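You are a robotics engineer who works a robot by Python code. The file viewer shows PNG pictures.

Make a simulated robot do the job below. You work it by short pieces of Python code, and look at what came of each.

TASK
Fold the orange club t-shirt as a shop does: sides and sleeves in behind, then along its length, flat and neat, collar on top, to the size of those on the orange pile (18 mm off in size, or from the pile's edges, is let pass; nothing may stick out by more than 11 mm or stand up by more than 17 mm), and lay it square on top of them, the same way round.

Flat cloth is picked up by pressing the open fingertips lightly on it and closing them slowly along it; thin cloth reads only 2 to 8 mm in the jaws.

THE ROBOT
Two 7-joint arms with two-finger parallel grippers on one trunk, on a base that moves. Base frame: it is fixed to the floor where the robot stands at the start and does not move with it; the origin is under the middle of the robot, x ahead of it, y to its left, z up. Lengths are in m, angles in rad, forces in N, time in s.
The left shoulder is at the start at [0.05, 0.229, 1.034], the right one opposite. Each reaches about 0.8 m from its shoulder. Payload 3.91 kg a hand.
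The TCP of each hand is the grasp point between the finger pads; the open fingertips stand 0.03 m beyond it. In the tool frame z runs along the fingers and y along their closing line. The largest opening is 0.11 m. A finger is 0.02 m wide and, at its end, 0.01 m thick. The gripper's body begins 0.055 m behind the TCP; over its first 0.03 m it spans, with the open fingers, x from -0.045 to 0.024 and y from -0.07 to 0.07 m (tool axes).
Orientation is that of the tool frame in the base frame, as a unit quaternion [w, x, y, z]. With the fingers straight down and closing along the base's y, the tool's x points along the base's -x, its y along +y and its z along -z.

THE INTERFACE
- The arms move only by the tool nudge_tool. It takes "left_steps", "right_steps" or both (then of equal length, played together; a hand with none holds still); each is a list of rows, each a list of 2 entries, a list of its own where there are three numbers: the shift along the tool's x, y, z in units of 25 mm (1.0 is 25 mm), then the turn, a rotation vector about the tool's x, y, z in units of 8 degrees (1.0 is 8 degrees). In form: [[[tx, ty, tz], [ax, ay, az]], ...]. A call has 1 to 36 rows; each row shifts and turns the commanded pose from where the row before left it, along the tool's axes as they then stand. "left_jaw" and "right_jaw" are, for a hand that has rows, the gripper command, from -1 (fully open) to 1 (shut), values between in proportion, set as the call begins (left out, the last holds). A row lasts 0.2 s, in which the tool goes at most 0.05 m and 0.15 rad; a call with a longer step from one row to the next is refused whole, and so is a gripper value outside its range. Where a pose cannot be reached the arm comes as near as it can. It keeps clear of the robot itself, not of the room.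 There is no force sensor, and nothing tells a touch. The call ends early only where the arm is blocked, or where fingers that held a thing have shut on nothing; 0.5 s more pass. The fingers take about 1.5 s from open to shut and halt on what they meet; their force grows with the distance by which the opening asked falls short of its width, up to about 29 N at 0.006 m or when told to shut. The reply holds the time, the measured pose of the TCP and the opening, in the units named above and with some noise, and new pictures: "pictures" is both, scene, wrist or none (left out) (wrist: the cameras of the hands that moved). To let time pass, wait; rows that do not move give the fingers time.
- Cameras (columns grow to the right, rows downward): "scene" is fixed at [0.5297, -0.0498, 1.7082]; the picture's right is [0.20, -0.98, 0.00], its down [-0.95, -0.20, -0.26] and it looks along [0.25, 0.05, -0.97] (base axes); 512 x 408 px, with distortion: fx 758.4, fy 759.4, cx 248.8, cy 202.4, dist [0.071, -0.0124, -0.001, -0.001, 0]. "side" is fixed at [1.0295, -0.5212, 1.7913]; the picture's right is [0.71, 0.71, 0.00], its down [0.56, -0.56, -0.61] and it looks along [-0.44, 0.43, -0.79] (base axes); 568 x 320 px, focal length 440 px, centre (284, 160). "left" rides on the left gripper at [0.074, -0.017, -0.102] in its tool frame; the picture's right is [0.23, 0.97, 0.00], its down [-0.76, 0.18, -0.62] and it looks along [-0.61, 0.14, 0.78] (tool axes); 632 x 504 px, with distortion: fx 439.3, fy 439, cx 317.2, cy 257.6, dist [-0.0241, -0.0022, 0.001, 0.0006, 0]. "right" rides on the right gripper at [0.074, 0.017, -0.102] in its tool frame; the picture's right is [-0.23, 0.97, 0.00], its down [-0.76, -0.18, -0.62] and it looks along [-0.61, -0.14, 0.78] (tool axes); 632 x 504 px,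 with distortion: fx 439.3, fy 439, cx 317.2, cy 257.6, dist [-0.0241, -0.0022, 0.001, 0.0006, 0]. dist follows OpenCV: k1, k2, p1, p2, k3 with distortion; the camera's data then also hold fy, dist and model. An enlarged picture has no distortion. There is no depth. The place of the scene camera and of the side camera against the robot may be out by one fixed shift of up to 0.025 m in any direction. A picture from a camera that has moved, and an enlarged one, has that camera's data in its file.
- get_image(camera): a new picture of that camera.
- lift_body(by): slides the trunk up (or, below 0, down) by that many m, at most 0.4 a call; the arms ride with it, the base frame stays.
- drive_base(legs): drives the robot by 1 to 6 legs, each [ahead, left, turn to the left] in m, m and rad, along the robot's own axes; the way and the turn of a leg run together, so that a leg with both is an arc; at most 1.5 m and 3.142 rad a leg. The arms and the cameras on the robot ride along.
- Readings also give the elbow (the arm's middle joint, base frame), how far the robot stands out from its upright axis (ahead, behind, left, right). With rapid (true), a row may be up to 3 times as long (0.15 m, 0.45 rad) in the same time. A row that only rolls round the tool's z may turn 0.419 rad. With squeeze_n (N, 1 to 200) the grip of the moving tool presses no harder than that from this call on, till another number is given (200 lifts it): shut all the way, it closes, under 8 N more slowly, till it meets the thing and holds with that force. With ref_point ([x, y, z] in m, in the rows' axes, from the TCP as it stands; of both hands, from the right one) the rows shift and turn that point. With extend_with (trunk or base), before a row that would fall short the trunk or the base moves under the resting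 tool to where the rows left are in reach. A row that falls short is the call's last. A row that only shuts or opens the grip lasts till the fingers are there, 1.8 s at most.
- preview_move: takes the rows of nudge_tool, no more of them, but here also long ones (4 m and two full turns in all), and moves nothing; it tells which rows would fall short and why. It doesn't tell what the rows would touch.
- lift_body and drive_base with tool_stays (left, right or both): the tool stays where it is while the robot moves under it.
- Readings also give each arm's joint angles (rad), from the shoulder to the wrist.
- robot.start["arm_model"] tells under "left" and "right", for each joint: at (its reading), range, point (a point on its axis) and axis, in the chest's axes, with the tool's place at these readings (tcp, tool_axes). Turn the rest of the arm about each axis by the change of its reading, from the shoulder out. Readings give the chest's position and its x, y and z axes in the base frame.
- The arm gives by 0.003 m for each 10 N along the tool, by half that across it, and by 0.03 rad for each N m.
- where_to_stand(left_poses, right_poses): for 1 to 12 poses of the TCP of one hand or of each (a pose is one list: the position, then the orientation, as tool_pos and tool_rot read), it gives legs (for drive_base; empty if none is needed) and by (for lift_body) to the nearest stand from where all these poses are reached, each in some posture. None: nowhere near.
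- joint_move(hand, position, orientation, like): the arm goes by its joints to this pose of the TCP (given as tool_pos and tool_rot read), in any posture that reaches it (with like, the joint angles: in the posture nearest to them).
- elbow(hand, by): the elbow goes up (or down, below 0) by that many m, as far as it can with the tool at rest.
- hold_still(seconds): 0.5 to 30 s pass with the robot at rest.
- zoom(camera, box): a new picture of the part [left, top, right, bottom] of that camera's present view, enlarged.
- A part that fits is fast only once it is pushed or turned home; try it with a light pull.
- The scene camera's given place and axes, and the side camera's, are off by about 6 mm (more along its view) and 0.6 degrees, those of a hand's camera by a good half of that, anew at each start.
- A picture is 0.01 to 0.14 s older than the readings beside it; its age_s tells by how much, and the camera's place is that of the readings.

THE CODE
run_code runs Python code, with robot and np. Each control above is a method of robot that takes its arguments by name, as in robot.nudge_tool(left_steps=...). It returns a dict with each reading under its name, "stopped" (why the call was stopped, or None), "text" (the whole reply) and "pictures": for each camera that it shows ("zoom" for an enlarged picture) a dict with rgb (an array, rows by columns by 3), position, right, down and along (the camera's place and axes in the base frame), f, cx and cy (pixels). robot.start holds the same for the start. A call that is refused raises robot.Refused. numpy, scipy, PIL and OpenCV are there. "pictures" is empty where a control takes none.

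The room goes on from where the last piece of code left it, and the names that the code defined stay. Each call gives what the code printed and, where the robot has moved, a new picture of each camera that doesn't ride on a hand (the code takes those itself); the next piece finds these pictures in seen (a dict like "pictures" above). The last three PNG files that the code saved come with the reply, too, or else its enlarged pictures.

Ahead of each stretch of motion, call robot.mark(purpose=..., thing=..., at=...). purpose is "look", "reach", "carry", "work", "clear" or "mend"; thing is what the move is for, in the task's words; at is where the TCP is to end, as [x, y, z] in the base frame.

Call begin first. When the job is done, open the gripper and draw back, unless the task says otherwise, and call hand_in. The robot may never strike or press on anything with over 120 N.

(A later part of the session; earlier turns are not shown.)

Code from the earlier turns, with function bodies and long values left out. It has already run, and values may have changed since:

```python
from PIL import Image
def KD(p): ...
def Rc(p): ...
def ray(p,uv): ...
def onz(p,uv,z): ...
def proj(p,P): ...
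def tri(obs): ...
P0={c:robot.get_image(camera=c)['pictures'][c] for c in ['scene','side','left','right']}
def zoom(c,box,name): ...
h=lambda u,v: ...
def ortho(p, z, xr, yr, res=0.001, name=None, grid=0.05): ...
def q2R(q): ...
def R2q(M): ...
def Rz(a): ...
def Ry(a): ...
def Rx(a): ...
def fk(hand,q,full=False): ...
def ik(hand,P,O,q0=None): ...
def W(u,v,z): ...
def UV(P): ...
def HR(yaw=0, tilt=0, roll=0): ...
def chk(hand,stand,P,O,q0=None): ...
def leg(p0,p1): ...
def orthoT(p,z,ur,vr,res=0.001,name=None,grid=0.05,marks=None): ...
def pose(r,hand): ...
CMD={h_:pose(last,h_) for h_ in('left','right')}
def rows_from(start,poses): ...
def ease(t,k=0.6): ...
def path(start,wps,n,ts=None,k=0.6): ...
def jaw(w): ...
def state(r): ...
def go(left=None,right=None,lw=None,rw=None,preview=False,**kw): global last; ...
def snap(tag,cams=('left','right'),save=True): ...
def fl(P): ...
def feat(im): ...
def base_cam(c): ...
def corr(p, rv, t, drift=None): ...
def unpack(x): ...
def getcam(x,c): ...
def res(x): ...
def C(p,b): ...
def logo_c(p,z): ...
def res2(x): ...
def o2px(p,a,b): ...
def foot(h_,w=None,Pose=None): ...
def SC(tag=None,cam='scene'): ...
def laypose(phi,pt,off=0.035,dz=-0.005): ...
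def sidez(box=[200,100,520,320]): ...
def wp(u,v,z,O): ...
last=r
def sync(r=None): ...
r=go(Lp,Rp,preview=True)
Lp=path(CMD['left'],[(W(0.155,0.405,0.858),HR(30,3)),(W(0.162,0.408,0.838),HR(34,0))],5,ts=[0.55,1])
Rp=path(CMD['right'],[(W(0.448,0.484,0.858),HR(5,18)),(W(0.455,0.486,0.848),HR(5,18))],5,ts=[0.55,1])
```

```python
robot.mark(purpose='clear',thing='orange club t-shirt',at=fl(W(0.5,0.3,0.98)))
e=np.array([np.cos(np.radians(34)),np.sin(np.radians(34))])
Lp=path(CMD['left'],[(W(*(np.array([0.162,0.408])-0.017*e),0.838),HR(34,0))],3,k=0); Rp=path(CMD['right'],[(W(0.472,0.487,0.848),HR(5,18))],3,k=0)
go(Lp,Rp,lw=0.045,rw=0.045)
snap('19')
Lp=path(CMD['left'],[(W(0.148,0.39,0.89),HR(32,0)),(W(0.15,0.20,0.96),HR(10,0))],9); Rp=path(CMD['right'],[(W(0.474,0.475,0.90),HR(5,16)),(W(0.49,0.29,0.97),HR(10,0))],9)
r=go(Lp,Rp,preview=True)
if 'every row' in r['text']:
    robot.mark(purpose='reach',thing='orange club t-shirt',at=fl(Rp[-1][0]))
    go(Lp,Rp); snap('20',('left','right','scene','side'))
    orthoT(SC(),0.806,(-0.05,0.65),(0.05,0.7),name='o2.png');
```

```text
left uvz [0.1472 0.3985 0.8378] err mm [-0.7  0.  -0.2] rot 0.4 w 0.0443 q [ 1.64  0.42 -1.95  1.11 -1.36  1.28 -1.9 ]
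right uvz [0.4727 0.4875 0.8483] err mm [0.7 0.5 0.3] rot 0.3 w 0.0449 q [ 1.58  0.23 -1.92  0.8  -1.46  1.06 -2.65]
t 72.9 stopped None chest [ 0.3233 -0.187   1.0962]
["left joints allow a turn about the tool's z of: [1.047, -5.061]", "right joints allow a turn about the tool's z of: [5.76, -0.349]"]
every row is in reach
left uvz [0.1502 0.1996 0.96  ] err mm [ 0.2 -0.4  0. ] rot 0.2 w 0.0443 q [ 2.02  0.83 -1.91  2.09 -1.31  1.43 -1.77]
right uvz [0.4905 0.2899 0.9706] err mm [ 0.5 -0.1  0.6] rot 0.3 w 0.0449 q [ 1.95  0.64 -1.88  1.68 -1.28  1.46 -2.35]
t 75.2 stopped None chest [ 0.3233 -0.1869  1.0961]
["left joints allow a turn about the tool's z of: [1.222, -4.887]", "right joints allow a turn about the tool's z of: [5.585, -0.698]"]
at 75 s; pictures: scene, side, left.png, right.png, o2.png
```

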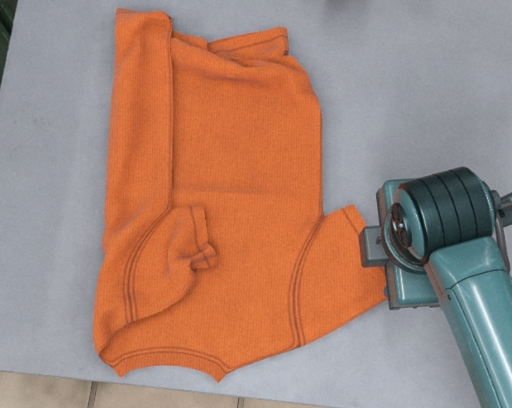

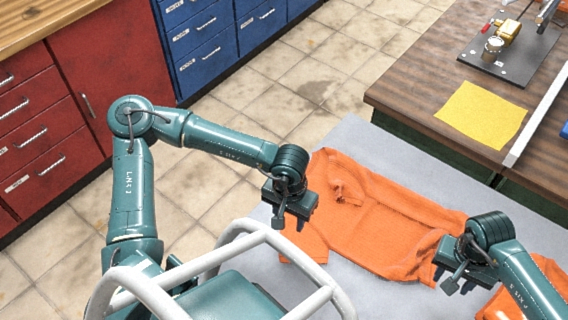

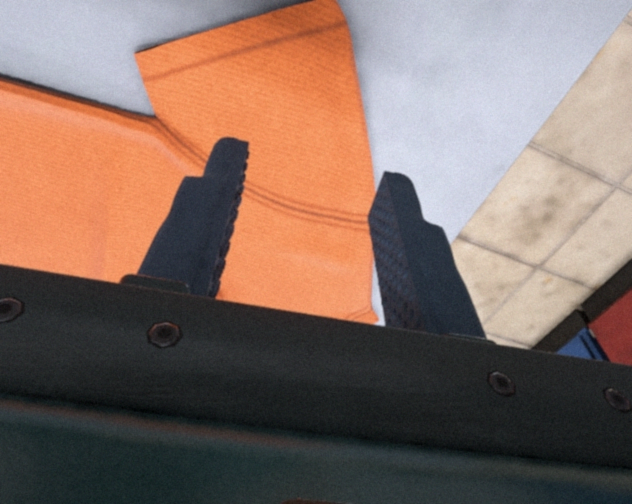

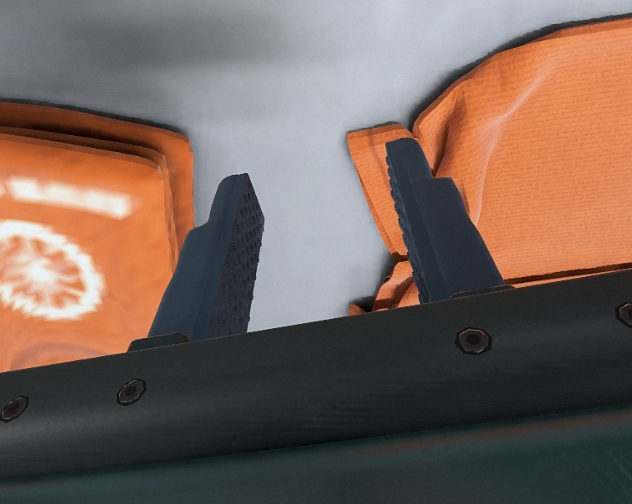

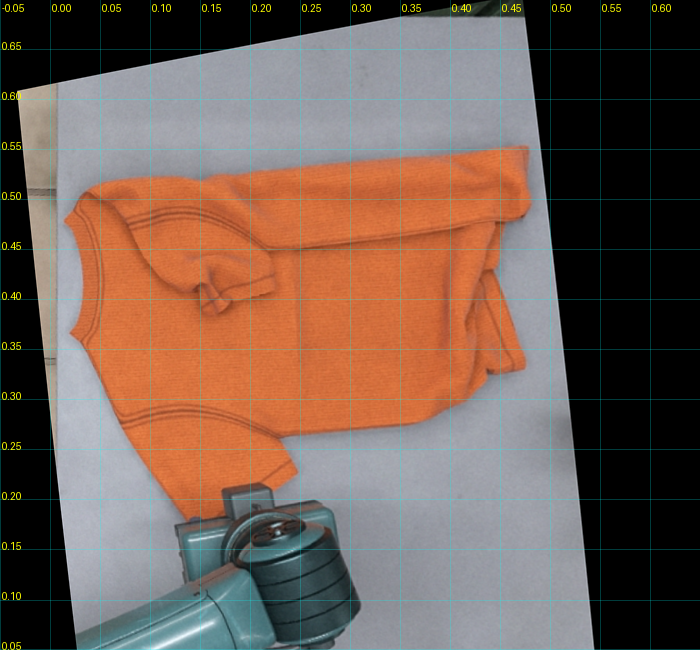

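```python
def big(c,box,name,k=2):
    p=robot.zoom(camera=c,box=box)['pictures']['zoom']; im=Image.fromarray(p['rgb']); im.resize((im.width*k,im.height*k),Image.LANCZOS).save(name); return C(p,c)
big('scene',[85,190,285,390],'z1.png'); big('scene',[105,0,335,130],'z2.png'); big('side',[300,140,480,300],'z3.png');
```

```text
at 75 s; pictures: z1.png, z2.png, z3.png
```

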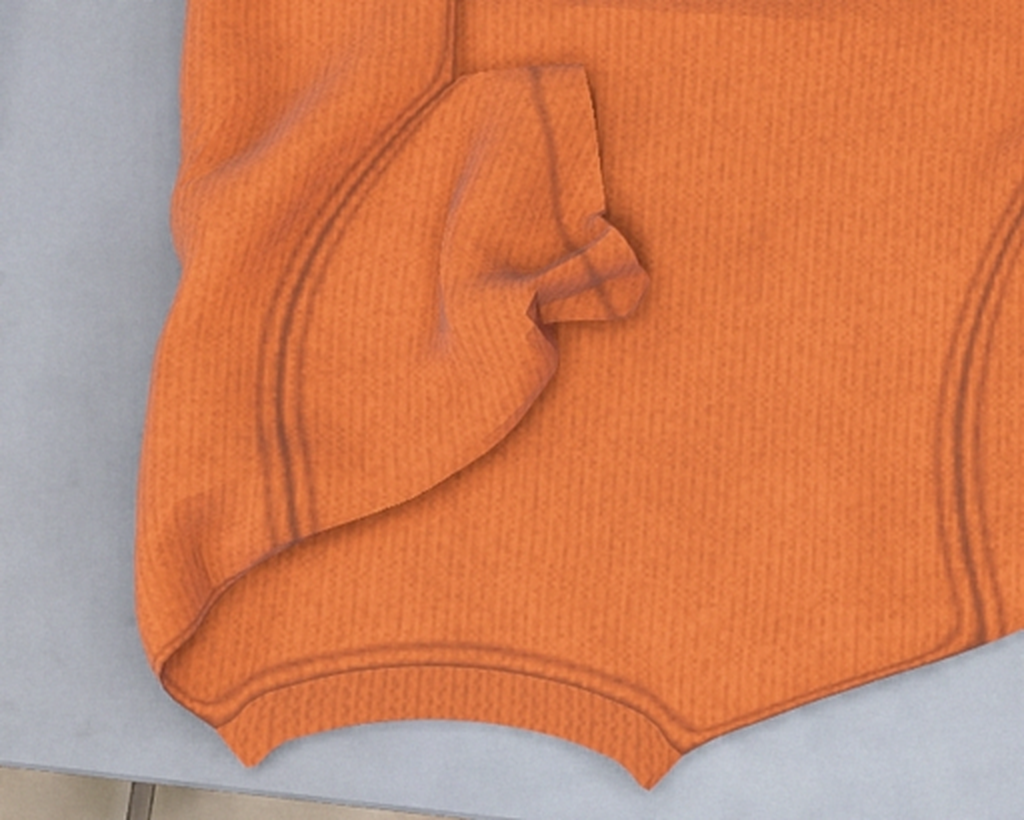

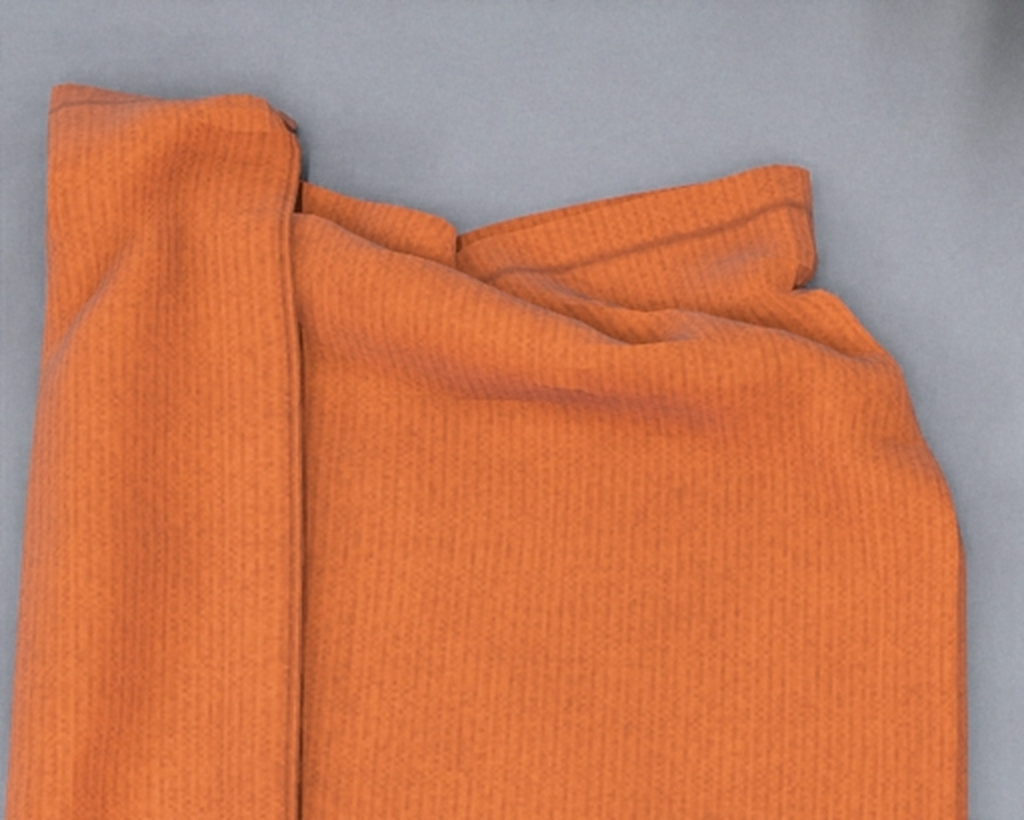

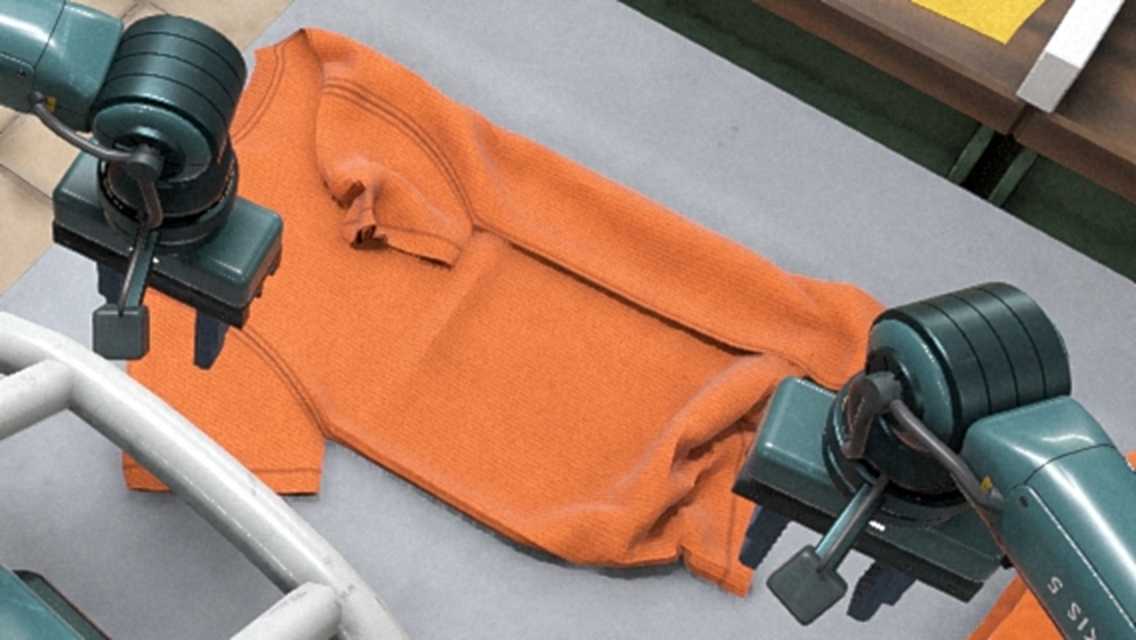

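```python
Lp=path(CMD['left'],[(W(0.165,0.385,0.885),HR(20,0))],7); Rp=path(CMD['right'],[(W(0.47,0.345,0.90),HR(15,0))],7)
robot.mark(purpose='mend',thing='orange club t-shirt',at=fl(Lp[-1][0]))
go(Lp,Rp,lw=0.04,rw=0.04); snap('21',('left','right'))
```

```text
left uvz [0.1648 0.385  0.885 ] err mm [-0.2 -0.   0. ] rot 0.3 w 0.0403 q [ 1.73  0.44 -1.93  1.2  -1.32  1.36 -2.07]
right uvz [0.4703 0.3448 0.9006] err mm [ 0.3 -0.2  0.6] rot 0.0 w 0.0399 q [ 1.78  0.48 -1.91  1.41 -1.35  1.37 -2.54]
t 77.0 stopped None chest [ 0.3233 -0.1871  1.0957]
["left joints allow a turn about the tool's z of: [0.873, -5.236]", "right joints allow a turn about the tool's z of: [5.76, -0.349]"]
at 77 s; pictures: scene, side, left.png, right.png
```

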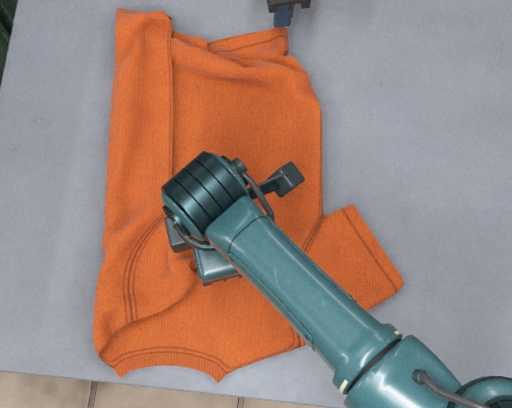

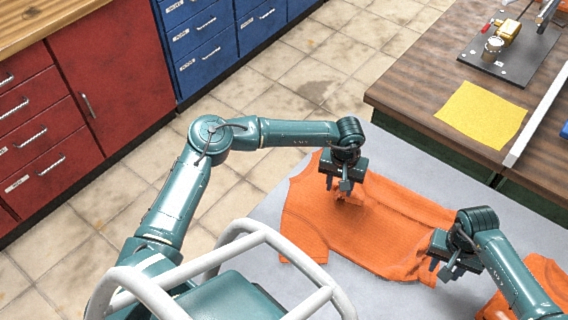

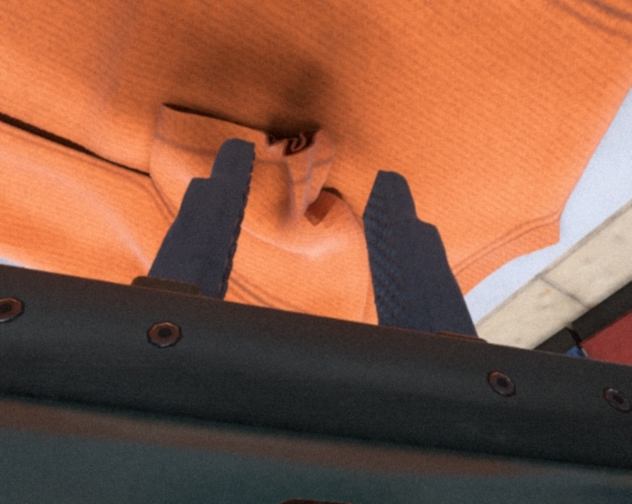

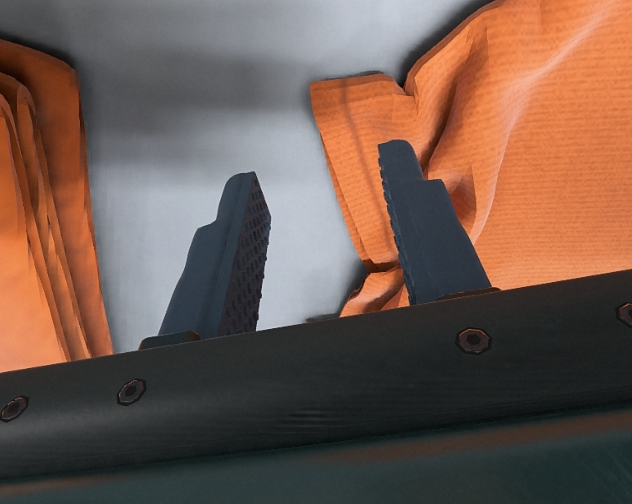

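```python
zl=big('left',[220,95,390,265],'z1.png'); zr=big('right',[280,40,560,330],'z2.png')
orthoT(C(P0['left21'],'left'),0.806,(0.08,0.28),(0.32,0.50),res=0.0003,name='o1.png',grid=0.02,marks=foot('left'));
```

```text
at 77 s; pictures: z1.png, z2.png, o1.png
```

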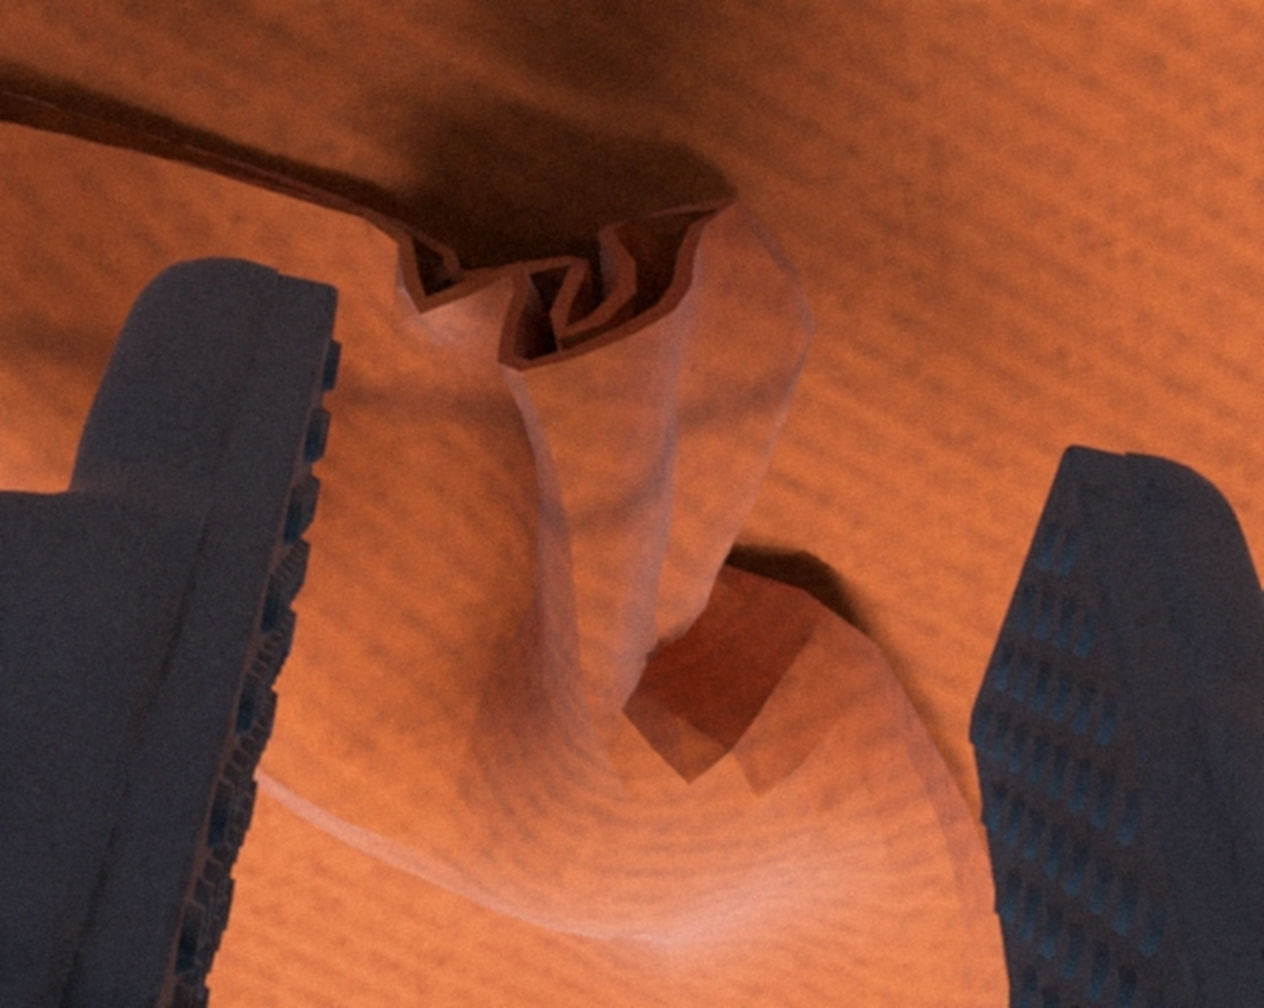

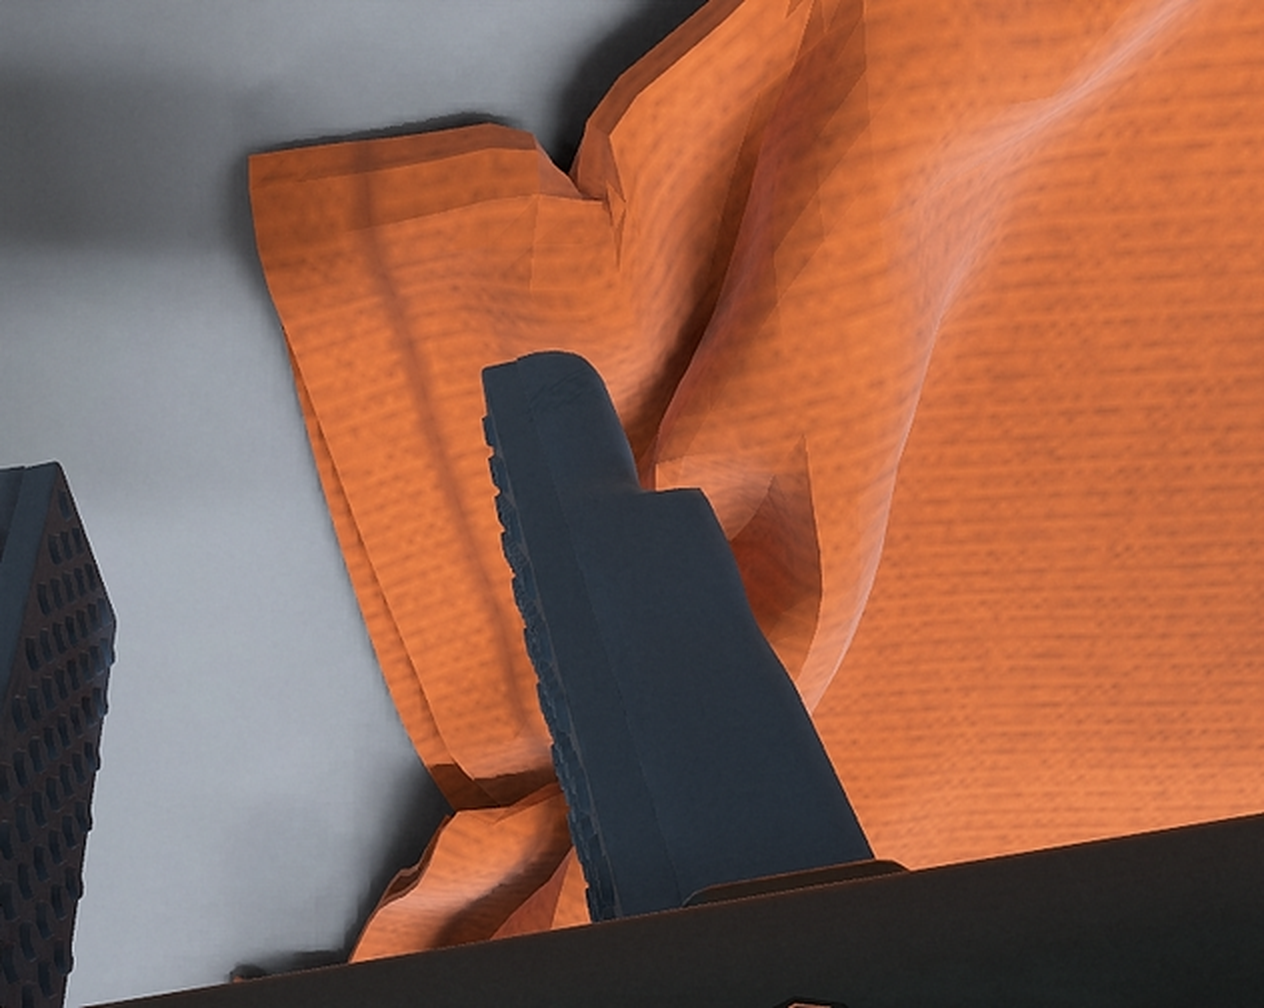

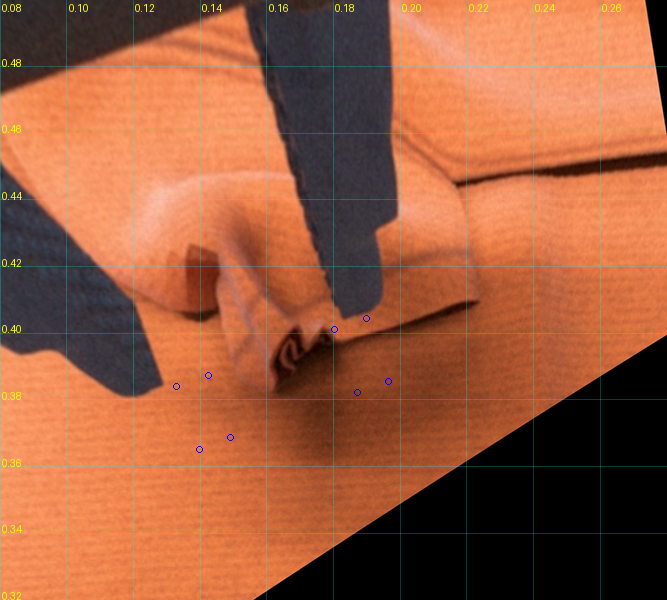

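```python
c0=np.array([0.164,0.402]); yw=42; e=np.array([np.cos(np.radians(yw)),np.sin(np.radians(yw))])
robot.mark(purpose='mend',thing='orange club t-shirt',at=fl(W(*c0,0.831)))
go(path(CMD['left'],[(W(*c0,0.855),HR(yw,0)),(W(*c0,0.831),HR(yw,0))],7),None,lw=0.02)
snap('22',('left',))
```

```text
left uvz [0.1633 0.4017 0.8316] err mm [-0.7 -0.3  0.6] rot 0.2 w 0.0203 q [ 1.63  0.37 -1.96  1.07 -1.34  1.27 -1.75]
right uvz [0.4706 0.3448 0.9002] err mm [ 0.6 -0.2  0.2] rot 0.2 w 0.0399 q [ 1.78  0.48 -1.91  1.41 -1.35  1.37 -2.54]
t 78.8 stopped None chest [ 0.3233 -0.187   1.0958]
["left joints allow a turn about the tool's z of: [1.222, -4.887]"]
at 79 s; pictures: scene, side, left.png
```

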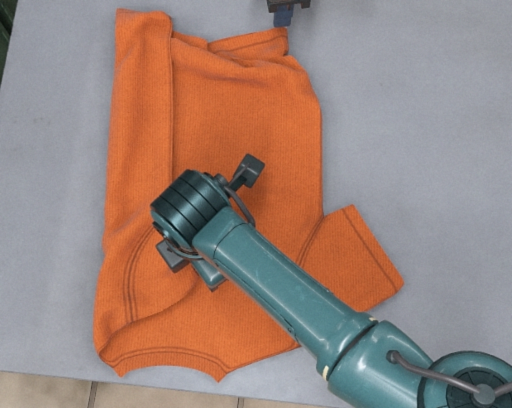

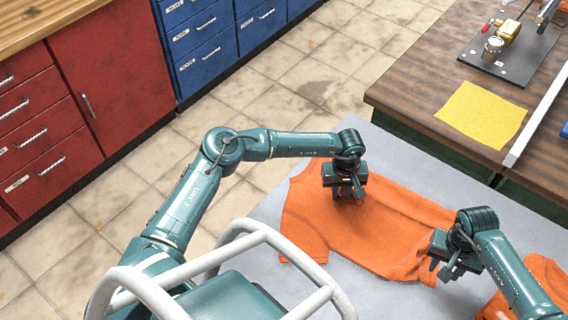

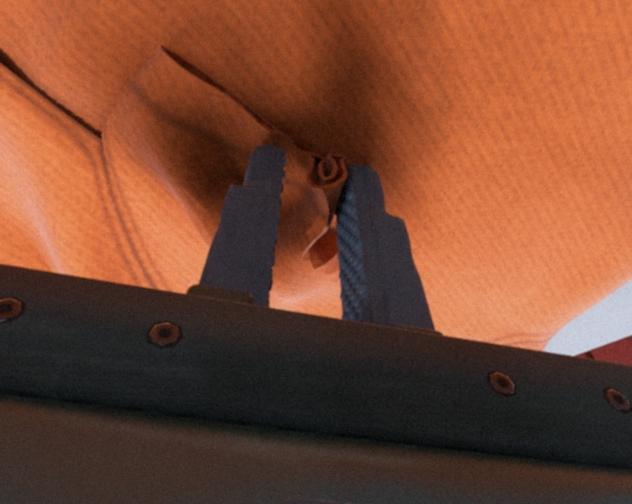

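```python
for w in(0.032,0.044,0.056):
    go([(W(*(c0-e*(w-0.02)/2),0.8302),HR(yw,0))],None,lw=w)
snap('23',('left',))
```

```text
left uvz [0.1596 0.3977 0.8307] err mm [ 0.1 -0.3  0.5] rot 0.1 w 0.0322 q [ 1.63  0.39 -1.96  1.1  -1.35  1.27 -1.74]
right uvz [0.4706 0.3447 0.9002] err mm [ 0.6 -0.3  0.2] rot 0.2 w 0.0399 q [ 1.77  0.48 -1.91  1.41 -1.35  1.37 -2.54]
t 79.5 stopped None chest [ 0.3233 -0.187   1.0957]
["left joints allow a turn about the tool's z of: [1.222, -4.887]"]
left uvz [0.155  0.3942 0.8309] err mm [-0.1  0.2  0.7] rot 0.1 w 0.0443 q [ 1.64  0.42 -1.97  1.13 -1.35  1.26 -1.73]
right uvz [0.4706 0.3448 0.9002] err mm [ 0.6 -0.2  0.2] rot 0.2 w 0.0399 q [ 1.77  0.48 -1.91  1.41 -1.35  1.37 -2.54]
t 80.2 stopped None chest [ 0.3234 -0.187   1.0957]
["left joints allow a turn about the tool's z of: [1.222, -4.887]"]
left uvz [0.1505 0.39   0.8304] err mm [-0.1  0.   0.2] rot 0.2 w 0.0563 q [ 1.64  0.44 -1.97  1.16 -1.36  1.26 -1.72]
right uvz [0.4706 0.3447 0.9002] err mm [ 0.6 -0.3  0.2] rot 0.2 w 0.0399 q [ 1.77  0.48 -1.91  1.41 -1.35  1.37 -2.54]
t 81.1 stopped None chest [ 0.3233 -0.187   1.0957]
["left joints allow a turn about the tool's z of: [1.222, -4.887]"]
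at 81 s; pictures: scene, side, left.png
```

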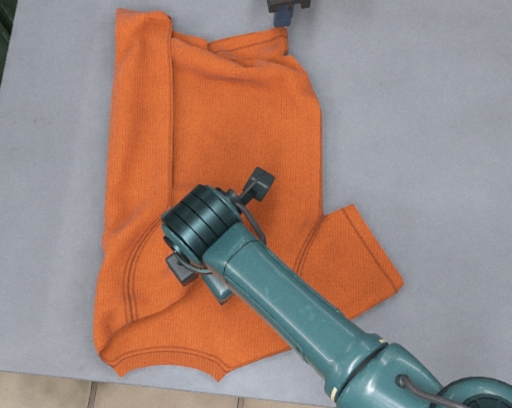

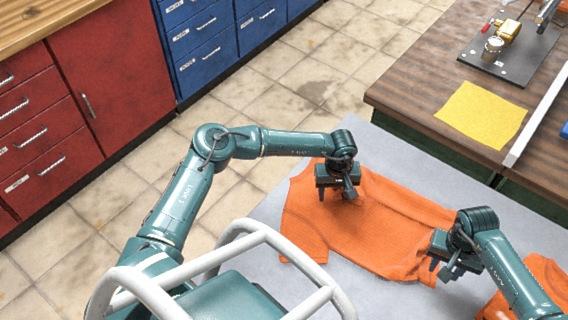

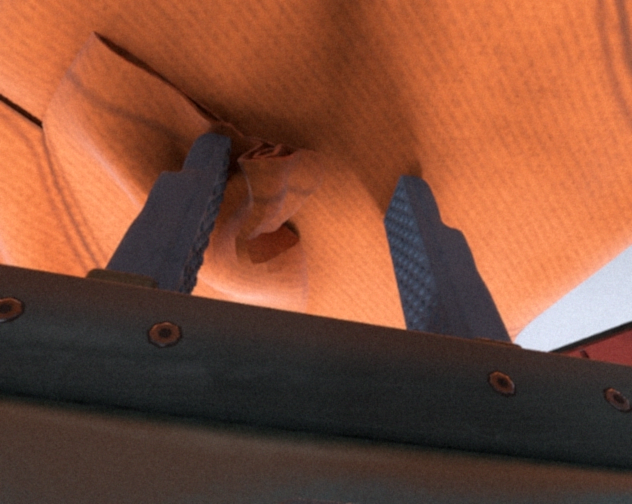

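```python
zl=big('left',[190,100,390,300],'z1.png')
Image.fromarray(P0['left22']['rgb'][110:300,240:420]).resize((900,950),Image.LANCZOS).save('z2.png')
```

```text
at 81 s; pictures: z1.png, z2.png
```

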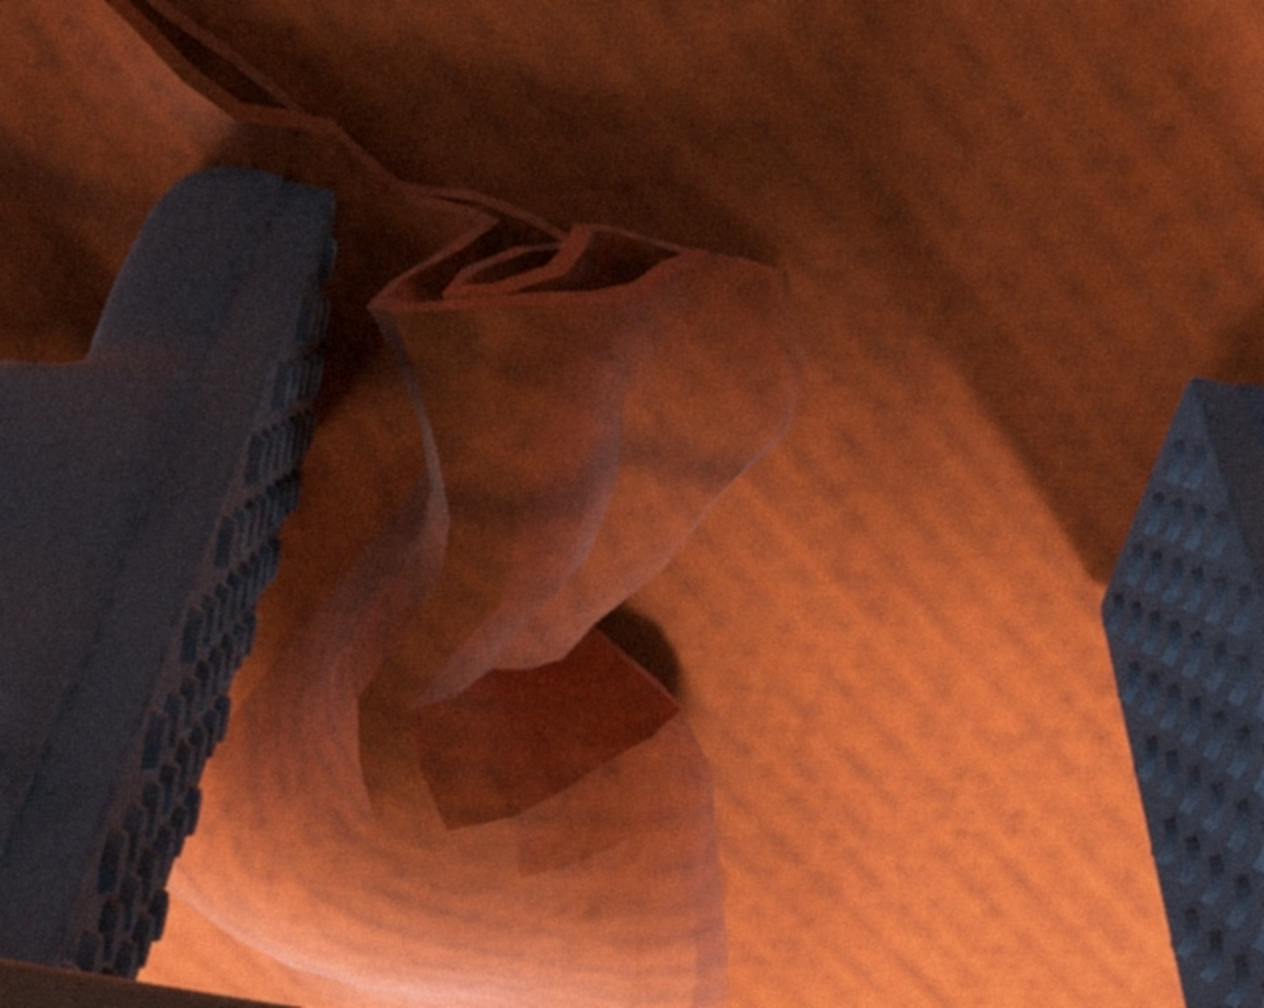

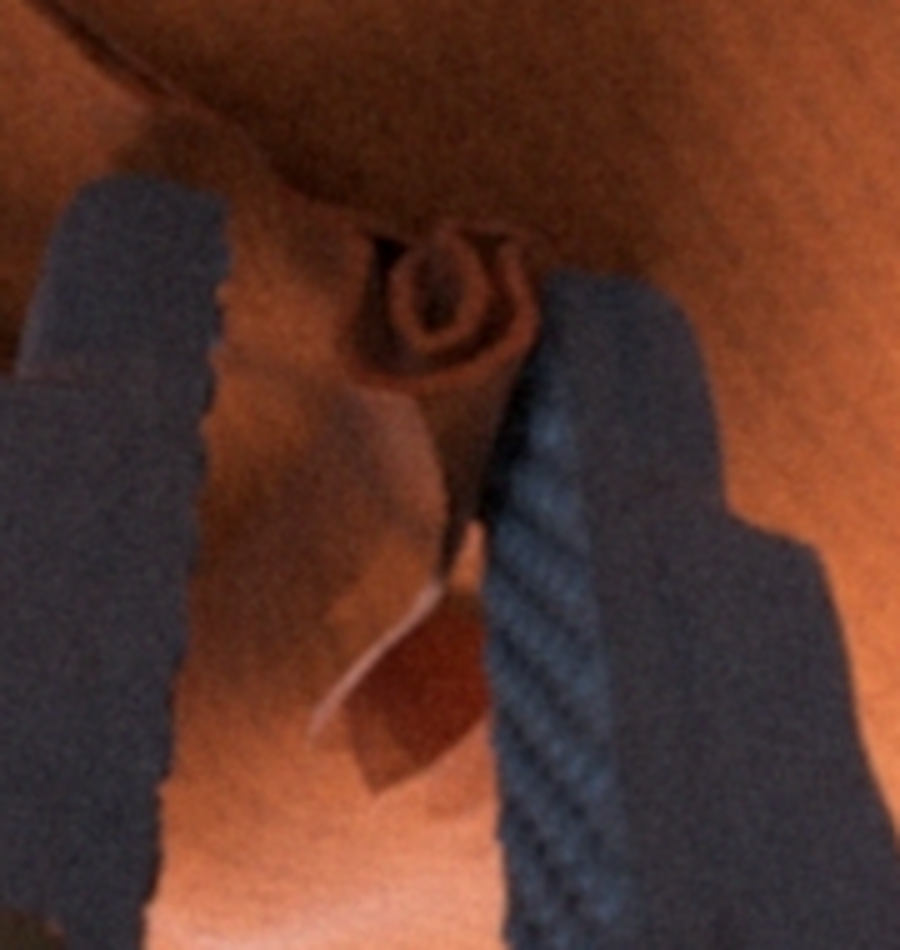

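```python
P,O=pose(last,'left')
for nm,uv,z in[('tip',(780,270),0.803),('edge1',(800,400),0.803),('edge2',(640,590),0.803),('neck',(570,240),0.803),('top1',(375,305),0.811),('top2',(445,520),0.811),('kink',(680,705),0.81),('innerfinger',(335,195),0.801),('outerfinger',(1195,382),0.801)]:
    X=onz(zl,[(uv[0]/2,uv[1]/2)],z)[0]; print(nm,UV(X).round(4),((X-P)@O*1000).round(1))
```

```text
tip [0.1589 0.3806 0.803 ] [12.6  0.1 27.4]
edge1 [0.1505 0.3848 0.803 ] [ 3.8  3.6 27.4]
edge2 [0.1445 0.4027 0.803 ] [-13.5  -3.9  27.4]
neck [0.1682 0.3905 0.803 ] [ 11.5 -13.3  27.4]
top1 [0.1742 0.4001 0.811 ] [  8.3 -24.3  19.5]
top2 [0.16   0.4065 0.811 ] [ -5.8 -18.   19.5]
kink [0.1387 0.4031 0.81  ] [-17.7   0.1  20.4]
innerfinger [0.1785 0.4016 0.801 ] [ 10.2 -28.4  29.5]
outerfinger [0.1355 0.3628 0.801 ] [10.2 29.5 29.3]
at 81 s; pictures: none, as the robot has not moved
```

```python
c1=np.array([0.1646,0.4027])+0.002*np.array([0.669,-0.743])
go(path(CMD['left'],[(W(0.151,0.390,0.85),HR(yw,0))],2),None)
go(path(CMD['left'],[(W(*c1,0.85),HR(yw,0)),(W(*c1,0.8275),HR(yw,0))],7,ts=[0.5,1]),None,lw=0.018)
snap('24',('left',)); big('left',[210,100,410,300],'z1.png',1)
for w in(0.026,0.034,0.042):
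    go([(W(*(c1-e*(w-0.018)/2),0.8275),HR(yw,0))],None,lw=w)
big('left',[210,100,410,300],'z2.png',1);
```

```text
left uvz [0.151  0.3902 0.8502] err mm [-0.   0.2  0.2] rot 0.1 w 0.0563 q [ 1.7   0.44 -1.99  1.17 -1.32  1.28 -1.72]
right uvz [0.4702 0.3448 0.9001] err mm [ 0.2 -0.2  0.1] rot 0.0 w 0.0399 q [ 1.78  0.48 -1.91  1.41 -1.35  1.37 -2.54]
t 82.2 stopped None chest [ 0.3233 -0.1866  1.0947]
["left joints allow a turn about the tool's z of: [1.222, -4.887]"]
left uvz [0.1661 0.4011 0.8297] err mm [ 0.2 -0.1  2.2] rot 0.2 w 0.0183 q [ 1.64  0.36 -1.98  1.07 -1.32  1.26 -1.74]
right uvz [0.4704 0.3444 0.9006] err mm [ 0.4 -0.6  0.6] rot 0.2 w 0.0399 q [ 1.78  0.48 -1.91  1.41 -1.35  1.37 -2.54]
t 83.9 stopped None chest [ 0.3233 -0.1874  1.0951]
["left joints allow a turn about the tool's z of: [1.222, -4.887]"]
left uvz [0.1633 0.3991 0.8297] err mm [0.3 0.6 2.2] rot 0.4 w 0.0259 q [ 1.64  0.38 -1.99  1.09 -1.33  1.25 -1.74]
right uvz [0.4704 0.3446 0.9003] err mm [ 0.4 -0.4  0.3] rot 0.2 w 0.0399 q [ 1.78  0.48 -1.91  1.41 -1.35  1.37 -2.54]
t 84.6 stopped None chest [ 0.3235 -0.1871  1.095 ]
["left joints allow a turn about the tool's z of: [1.222, -4.887]"]
left uvz [0.1603 0.3963 0.8297] err mm [0.3 0.5 2.2] rot 0.3 w 0.0335 q [ 1.64  0.39 -1.99  1.11 -1.33  1.25 -1.74]
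right uvz [0.4705 0.3446 0.9003] err mm [ 0.5 -0.4  0.3] rot 0.2 w 0.0399 q [ 1.78  0.48 -1.91  1.41 -1.35  1.37 -2.54]
t 85.3 stopped None chest [ 0.3235 -0.1871  1.095 ]
["left joints allow a turn about the tool's z of: [1.222, -4.887]"]
left uvz [0.1572 0.3936 0.8297] err mm [0.1 0.4 2.2] rot 0.4 w 0.0411 q [ 1.65  0.41 -1.99  1.13 -1.33  1.25 -1.73]
right uvz [0.4705 0.3446 0.9003] err mm [ 0.5 -0.4  0.3] rot 0.2 w 0.0399 q [ 1.78  0.48 -1.91  1.41 -1.35  1.37 -2.54]
t 86.0 stopped None chest [ 0.3236 -0.1871  1.095 ]
["left joints allow a turn about the tool's z of: [1.222, -4.887]"]
at 86 s; pictures: scene, side, left.png, z1.png, z2.png
```

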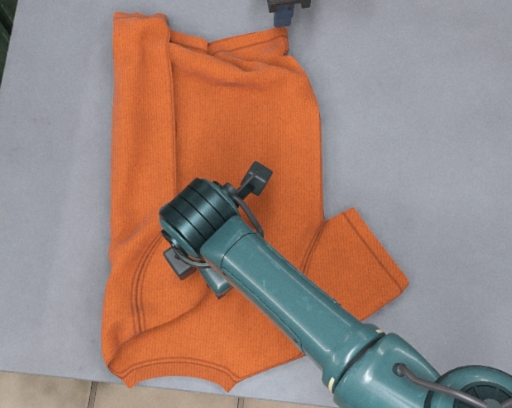

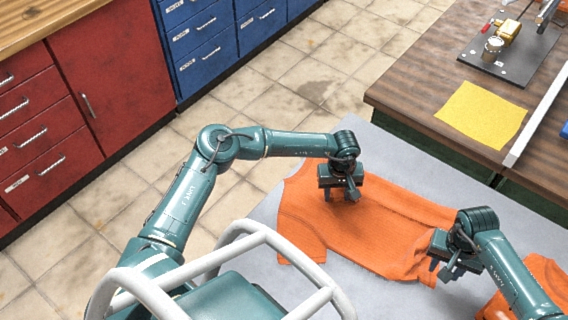

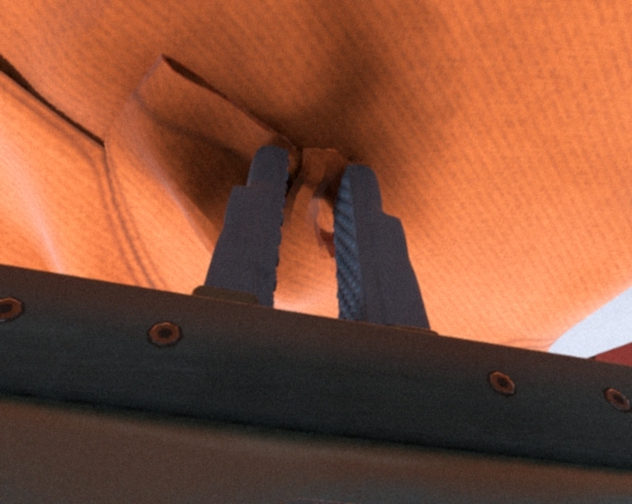

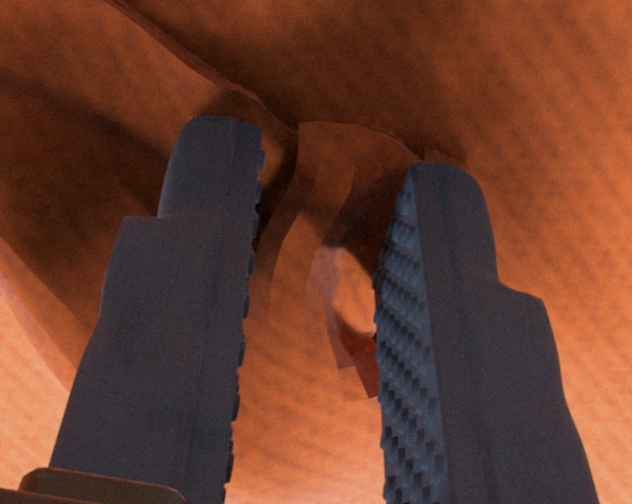

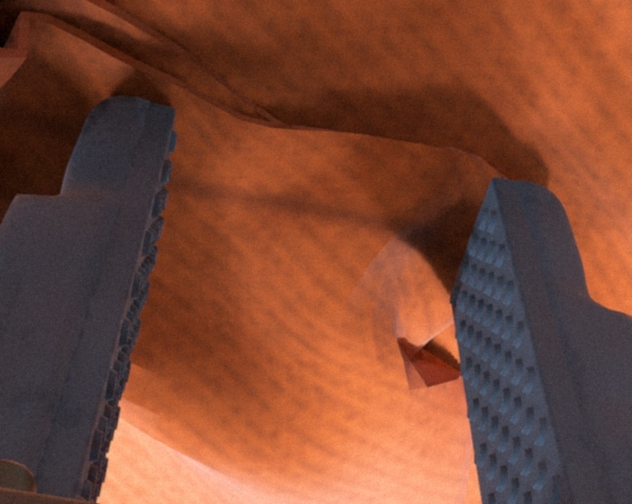

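```python
s=SC(); print(UV(onz(s,[(129,387),(227,392),(326,220),(410,283),(355,208),(288,27),(113,12)],0.802)).round(3))
orthoT(s,0.803,(-0.05,0.65),(0.05,0.7),name='o1.png')
snap('25',('right',)); orthoT(C(P0['right25'],'right'),0.802,(0.36,0.62),(0.26,0.46),res=0.0004,name='o2.png',grid=0.02,marks=foot('right'));
```

```text
[[0.003 0.468 0.802]
 [0.009 0.355 0.802]
 [0.225 0.258 0.802]
 [0.159 0.152 0.802]
 [0.244 0.224 0.802]
 [0.478 0.329 0.802]
 [0.474 0.559 0.802]]
at 86 s; pictures: o1.png, right.png, o2.png
```

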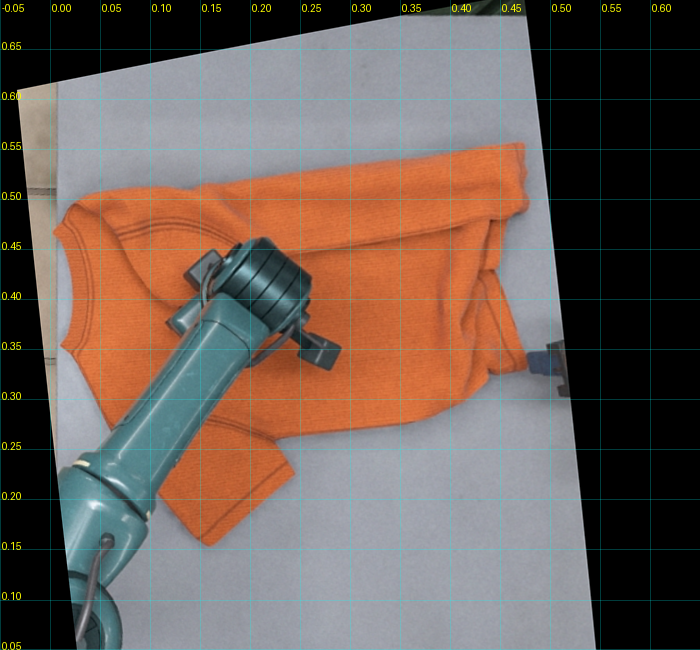

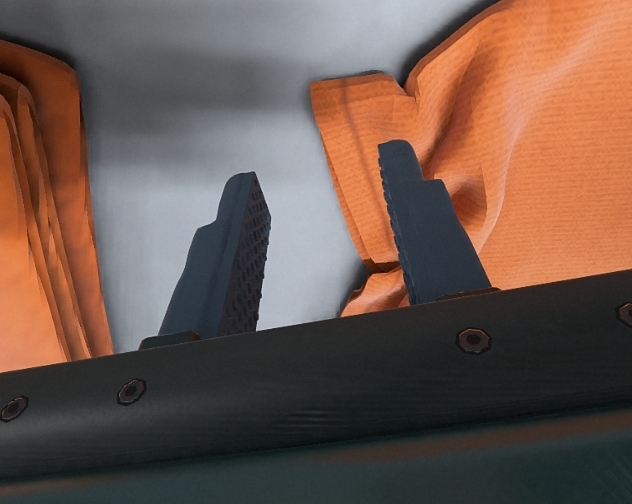

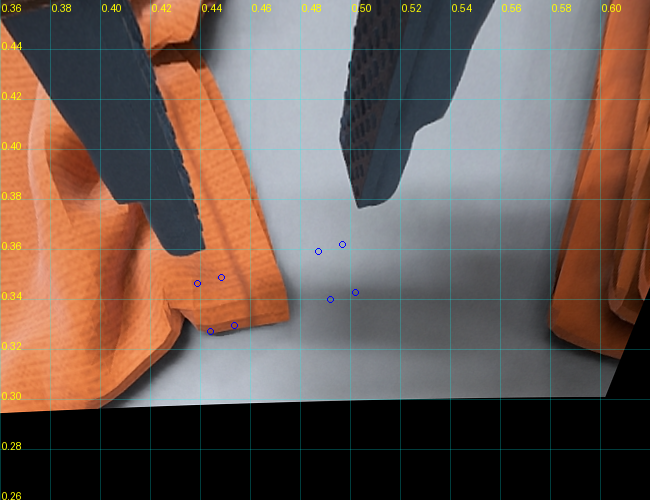

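```python
robot.mark(purpose='mend',thing='orange club t-shirt',at=fl(W(0.499,0.30,0.832)))
go(None,path(CMD['right'],[(W(0.456,0.348,0.85),HR(15,0)),(W(0.456,0.348,0.831),HR(15,0))],6),rw=0.006)
print(UV(last['right_tool_pos']))
zc=float(UV(last['right_tool_pos'])[2])
if zc>0.8318:
    go(None,path(CMD['right'],[(W(0.499,0.30,zc-0.0016),HR(7,0))],7))
snap('26',('right',)); orthoT(SC(),0.803,(-0.05,0.65),(0.05,0.7),name='o1.png');
```

```text
left uvz [0.1569 0.3932 0.8299] err mm [-0.1 -0.   2.4] rot 0.4 w 0.0412 q [ 1.64  0.41 -1.99  1.13 -1.33  1.24 -1.73]
right uvz [0.4566 0.3476 0.8343] err mm [ 0.6 -0.4  3.3] rot 0.3 w 0.0059 q [ 1.66  0.42 -1.95  1.35 -1.41  1.25 -2.52]
t 87.6 stopped None chest [ 0.3236 -0.1876  1.0971]
["right joints allow a turn about the tool's z of: [5.585, -0.349]"]
[0.45658027 0.34761423 0.8343    ]
left uvz [0.1569 0.3935 0.8297] err mm [-0.1  0.3  2.2] rot 0.4 w 0.0411 q [ 1.64  0.41 -1.99  1.13 -1.33  1.24 -1.73]
right uvz [0.4991 0.3004 0.8344] err mm [0.1 0.4 1.7] rot 0.1 w 0.0059 q [ 1.72  0.61 -2.01  1.62 -1.46  1.21 -2.31]
t 89.6 stopped None chest [ 0.3236 -0.1872  1.0969]
["right joints allow a turn about the tool's z of: [5.411, -0.698]"]
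at 90 s; pictures: scene, side, right.png, o1.png
```

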